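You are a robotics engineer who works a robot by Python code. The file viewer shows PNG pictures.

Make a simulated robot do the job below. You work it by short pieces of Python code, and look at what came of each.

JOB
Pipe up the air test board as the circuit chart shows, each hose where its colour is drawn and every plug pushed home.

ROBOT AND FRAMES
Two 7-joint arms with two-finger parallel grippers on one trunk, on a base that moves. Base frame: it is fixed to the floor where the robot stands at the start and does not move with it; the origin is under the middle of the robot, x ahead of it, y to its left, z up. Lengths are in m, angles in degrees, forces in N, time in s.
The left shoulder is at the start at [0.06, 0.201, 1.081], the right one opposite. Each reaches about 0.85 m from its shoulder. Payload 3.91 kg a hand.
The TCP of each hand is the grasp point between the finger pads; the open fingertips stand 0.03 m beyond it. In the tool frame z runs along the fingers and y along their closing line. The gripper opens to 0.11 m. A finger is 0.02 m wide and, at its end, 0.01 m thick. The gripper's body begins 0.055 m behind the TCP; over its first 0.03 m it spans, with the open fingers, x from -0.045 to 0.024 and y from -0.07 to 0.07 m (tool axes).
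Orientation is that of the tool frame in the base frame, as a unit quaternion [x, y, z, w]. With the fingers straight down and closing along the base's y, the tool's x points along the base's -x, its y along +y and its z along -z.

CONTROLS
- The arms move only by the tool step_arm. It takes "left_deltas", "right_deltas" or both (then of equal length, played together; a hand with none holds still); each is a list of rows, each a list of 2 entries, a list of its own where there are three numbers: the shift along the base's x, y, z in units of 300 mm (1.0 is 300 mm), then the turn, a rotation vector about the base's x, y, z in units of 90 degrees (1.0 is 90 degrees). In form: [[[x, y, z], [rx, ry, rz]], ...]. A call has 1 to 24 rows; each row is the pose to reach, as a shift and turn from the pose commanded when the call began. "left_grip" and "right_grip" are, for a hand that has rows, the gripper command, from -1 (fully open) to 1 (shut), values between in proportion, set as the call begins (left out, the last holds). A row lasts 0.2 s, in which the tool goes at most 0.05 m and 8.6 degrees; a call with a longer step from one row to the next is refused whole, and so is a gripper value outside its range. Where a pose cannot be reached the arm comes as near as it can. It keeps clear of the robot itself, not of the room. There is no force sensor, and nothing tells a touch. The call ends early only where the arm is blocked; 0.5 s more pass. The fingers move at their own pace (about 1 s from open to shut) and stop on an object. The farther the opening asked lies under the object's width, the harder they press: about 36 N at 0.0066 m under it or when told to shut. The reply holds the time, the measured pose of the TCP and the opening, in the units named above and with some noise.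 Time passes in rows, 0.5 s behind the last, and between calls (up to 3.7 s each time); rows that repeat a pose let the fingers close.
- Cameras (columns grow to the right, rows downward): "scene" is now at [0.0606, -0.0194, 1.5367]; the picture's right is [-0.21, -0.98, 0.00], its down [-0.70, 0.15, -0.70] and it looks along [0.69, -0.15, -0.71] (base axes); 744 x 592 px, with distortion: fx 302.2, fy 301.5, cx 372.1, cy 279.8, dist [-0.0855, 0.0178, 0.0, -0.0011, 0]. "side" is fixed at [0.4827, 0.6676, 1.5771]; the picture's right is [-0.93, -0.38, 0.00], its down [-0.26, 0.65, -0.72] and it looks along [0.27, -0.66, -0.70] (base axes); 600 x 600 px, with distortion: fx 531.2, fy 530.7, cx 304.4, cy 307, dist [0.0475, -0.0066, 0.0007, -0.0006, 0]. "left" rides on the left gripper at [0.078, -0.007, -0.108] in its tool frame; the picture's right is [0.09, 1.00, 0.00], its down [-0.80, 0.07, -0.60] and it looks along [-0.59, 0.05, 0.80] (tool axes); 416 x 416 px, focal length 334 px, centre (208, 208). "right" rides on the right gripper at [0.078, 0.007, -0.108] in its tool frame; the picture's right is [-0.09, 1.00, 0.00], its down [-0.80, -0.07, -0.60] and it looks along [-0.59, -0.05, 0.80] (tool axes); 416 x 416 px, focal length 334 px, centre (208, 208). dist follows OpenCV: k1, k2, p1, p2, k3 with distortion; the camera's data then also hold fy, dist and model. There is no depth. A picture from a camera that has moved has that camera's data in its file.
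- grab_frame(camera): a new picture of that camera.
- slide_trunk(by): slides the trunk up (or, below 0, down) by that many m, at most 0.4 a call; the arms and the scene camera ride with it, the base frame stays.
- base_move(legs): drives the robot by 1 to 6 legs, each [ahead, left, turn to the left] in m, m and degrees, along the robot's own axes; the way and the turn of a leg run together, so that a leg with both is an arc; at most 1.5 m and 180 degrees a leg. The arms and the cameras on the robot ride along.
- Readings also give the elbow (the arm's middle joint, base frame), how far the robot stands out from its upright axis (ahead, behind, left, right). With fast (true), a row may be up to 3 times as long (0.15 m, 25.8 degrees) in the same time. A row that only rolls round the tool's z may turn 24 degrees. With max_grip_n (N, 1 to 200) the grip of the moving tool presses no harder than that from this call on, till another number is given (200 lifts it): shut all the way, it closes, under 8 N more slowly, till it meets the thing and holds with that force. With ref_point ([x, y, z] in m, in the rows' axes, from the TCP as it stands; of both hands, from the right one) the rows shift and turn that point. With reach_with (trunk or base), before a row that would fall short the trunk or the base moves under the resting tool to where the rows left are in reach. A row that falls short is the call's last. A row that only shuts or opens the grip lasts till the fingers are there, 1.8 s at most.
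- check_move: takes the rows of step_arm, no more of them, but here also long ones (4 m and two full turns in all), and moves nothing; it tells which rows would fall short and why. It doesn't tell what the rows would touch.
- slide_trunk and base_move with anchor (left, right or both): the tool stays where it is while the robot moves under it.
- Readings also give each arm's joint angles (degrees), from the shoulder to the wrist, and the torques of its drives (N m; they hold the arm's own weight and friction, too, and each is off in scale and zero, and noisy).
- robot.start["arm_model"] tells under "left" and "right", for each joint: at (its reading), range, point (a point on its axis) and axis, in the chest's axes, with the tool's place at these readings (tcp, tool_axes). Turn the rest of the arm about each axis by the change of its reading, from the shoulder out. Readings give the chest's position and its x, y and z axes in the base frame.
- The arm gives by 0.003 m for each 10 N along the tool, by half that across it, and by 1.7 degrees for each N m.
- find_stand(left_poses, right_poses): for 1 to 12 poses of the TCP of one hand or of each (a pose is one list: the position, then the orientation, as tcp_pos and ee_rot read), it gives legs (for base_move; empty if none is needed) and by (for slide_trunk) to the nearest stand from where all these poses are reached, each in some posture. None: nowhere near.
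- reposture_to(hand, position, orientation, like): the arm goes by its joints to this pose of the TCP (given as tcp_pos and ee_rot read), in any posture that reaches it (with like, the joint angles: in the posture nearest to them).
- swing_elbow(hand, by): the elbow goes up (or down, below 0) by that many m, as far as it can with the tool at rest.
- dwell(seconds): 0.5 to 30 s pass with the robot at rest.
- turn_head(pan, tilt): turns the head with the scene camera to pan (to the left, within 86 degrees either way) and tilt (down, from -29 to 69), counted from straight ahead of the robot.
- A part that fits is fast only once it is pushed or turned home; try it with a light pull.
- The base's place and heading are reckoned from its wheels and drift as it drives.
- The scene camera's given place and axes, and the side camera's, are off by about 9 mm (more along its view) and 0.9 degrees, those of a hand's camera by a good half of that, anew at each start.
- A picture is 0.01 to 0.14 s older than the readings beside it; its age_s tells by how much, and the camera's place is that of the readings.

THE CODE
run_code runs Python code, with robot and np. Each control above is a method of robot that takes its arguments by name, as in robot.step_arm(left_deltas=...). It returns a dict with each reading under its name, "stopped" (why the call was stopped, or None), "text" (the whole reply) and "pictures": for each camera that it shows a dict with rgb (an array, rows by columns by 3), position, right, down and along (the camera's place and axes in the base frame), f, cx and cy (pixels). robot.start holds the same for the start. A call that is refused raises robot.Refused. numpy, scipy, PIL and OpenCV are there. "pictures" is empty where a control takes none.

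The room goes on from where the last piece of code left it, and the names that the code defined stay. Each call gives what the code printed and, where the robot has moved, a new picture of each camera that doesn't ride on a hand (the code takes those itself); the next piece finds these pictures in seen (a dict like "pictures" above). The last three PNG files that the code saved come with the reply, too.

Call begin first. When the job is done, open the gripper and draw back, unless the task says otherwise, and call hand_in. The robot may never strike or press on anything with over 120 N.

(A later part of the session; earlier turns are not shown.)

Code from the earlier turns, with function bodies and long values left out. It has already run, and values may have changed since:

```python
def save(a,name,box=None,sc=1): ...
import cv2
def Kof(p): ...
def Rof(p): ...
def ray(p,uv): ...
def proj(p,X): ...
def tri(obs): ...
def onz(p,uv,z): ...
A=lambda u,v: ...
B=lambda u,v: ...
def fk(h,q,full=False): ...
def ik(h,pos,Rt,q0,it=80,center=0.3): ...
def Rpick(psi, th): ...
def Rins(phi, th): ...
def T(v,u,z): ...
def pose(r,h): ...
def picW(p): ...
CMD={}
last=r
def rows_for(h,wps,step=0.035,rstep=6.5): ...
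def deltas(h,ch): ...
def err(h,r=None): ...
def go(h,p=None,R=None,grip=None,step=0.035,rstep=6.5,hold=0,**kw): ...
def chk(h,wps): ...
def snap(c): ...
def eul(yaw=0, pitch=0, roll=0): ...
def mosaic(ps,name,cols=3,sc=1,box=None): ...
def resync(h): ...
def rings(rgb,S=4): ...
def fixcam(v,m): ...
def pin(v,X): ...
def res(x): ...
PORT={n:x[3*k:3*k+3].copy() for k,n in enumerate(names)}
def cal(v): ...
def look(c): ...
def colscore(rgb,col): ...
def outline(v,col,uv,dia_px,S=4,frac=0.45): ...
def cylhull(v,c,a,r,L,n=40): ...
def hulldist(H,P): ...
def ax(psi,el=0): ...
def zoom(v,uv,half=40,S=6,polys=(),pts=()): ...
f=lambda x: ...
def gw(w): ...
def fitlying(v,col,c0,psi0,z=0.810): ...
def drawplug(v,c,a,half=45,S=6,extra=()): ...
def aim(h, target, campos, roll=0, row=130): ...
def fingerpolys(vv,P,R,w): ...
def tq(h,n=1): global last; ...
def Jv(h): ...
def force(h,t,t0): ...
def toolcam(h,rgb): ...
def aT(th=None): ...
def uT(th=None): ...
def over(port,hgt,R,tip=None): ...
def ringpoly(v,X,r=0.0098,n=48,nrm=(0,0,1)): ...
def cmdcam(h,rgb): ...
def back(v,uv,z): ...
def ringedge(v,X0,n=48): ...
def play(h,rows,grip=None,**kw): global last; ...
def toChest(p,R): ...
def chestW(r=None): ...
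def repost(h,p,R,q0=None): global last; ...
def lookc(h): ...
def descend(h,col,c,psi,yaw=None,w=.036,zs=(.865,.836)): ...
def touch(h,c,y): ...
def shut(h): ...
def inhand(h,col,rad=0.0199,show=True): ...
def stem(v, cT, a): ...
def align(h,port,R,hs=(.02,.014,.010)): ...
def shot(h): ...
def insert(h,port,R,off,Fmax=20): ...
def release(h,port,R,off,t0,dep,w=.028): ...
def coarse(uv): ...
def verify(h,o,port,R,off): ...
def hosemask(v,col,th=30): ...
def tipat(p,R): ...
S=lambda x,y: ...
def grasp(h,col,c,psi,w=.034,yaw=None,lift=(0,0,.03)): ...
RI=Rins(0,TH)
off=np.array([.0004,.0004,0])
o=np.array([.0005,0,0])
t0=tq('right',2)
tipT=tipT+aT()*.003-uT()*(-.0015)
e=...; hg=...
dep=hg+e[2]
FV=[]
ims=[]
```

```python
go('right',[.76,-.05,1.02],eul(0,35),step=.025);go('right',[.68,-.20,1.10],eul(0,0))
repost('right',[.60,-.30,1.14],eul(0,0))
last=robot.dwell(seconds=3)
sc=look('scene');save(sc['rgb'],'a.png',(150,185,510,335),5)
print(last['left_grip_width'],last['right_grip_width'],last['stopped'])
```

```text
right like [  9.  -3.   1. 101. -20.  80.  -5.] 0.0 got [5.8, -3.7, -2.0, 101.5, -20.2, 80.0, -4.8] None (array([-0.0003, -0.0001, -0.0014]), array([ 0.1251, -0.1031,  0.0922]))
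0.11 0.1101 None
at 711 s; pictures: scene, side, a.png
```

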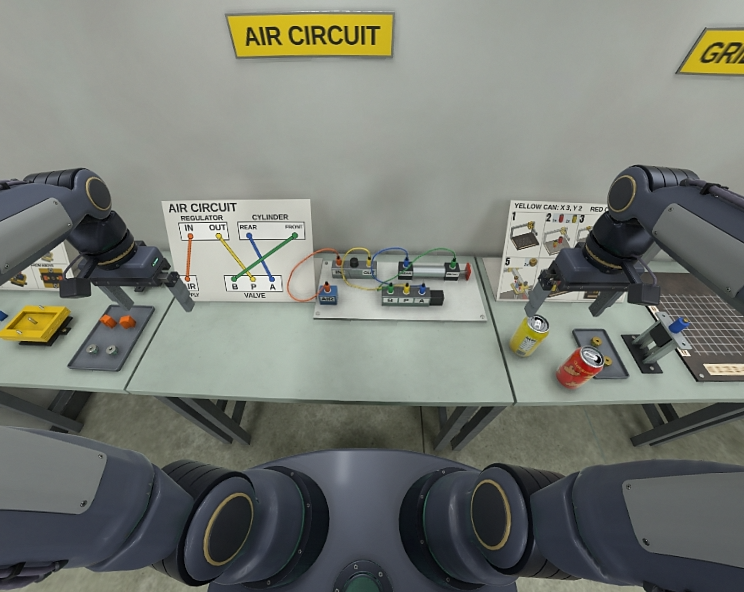

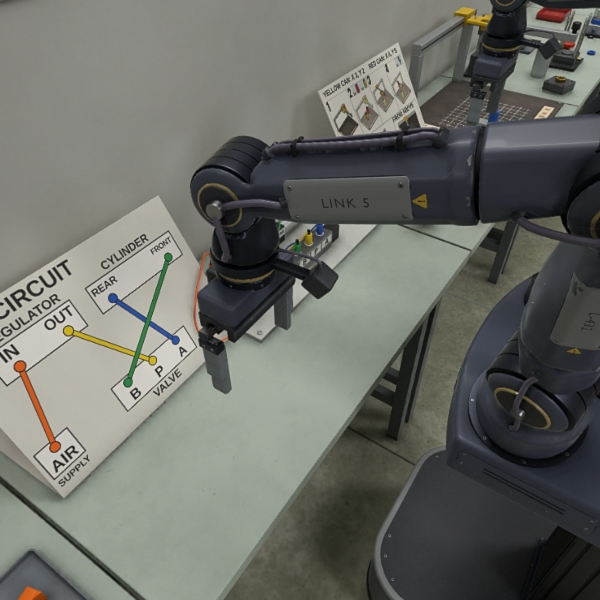

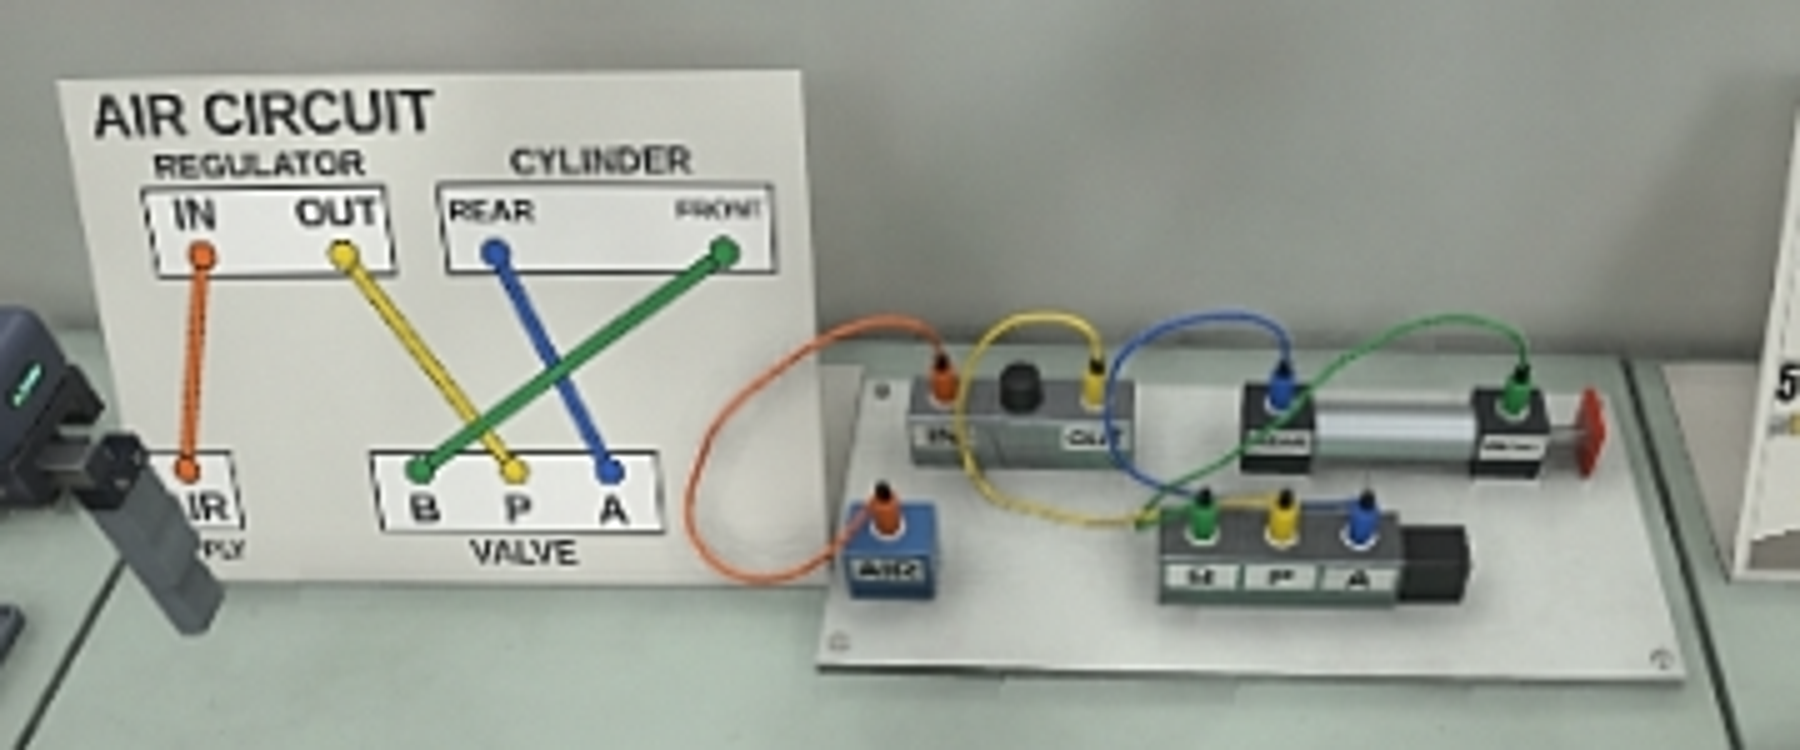

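Request:
hand_in()

```text
Handed in.
```

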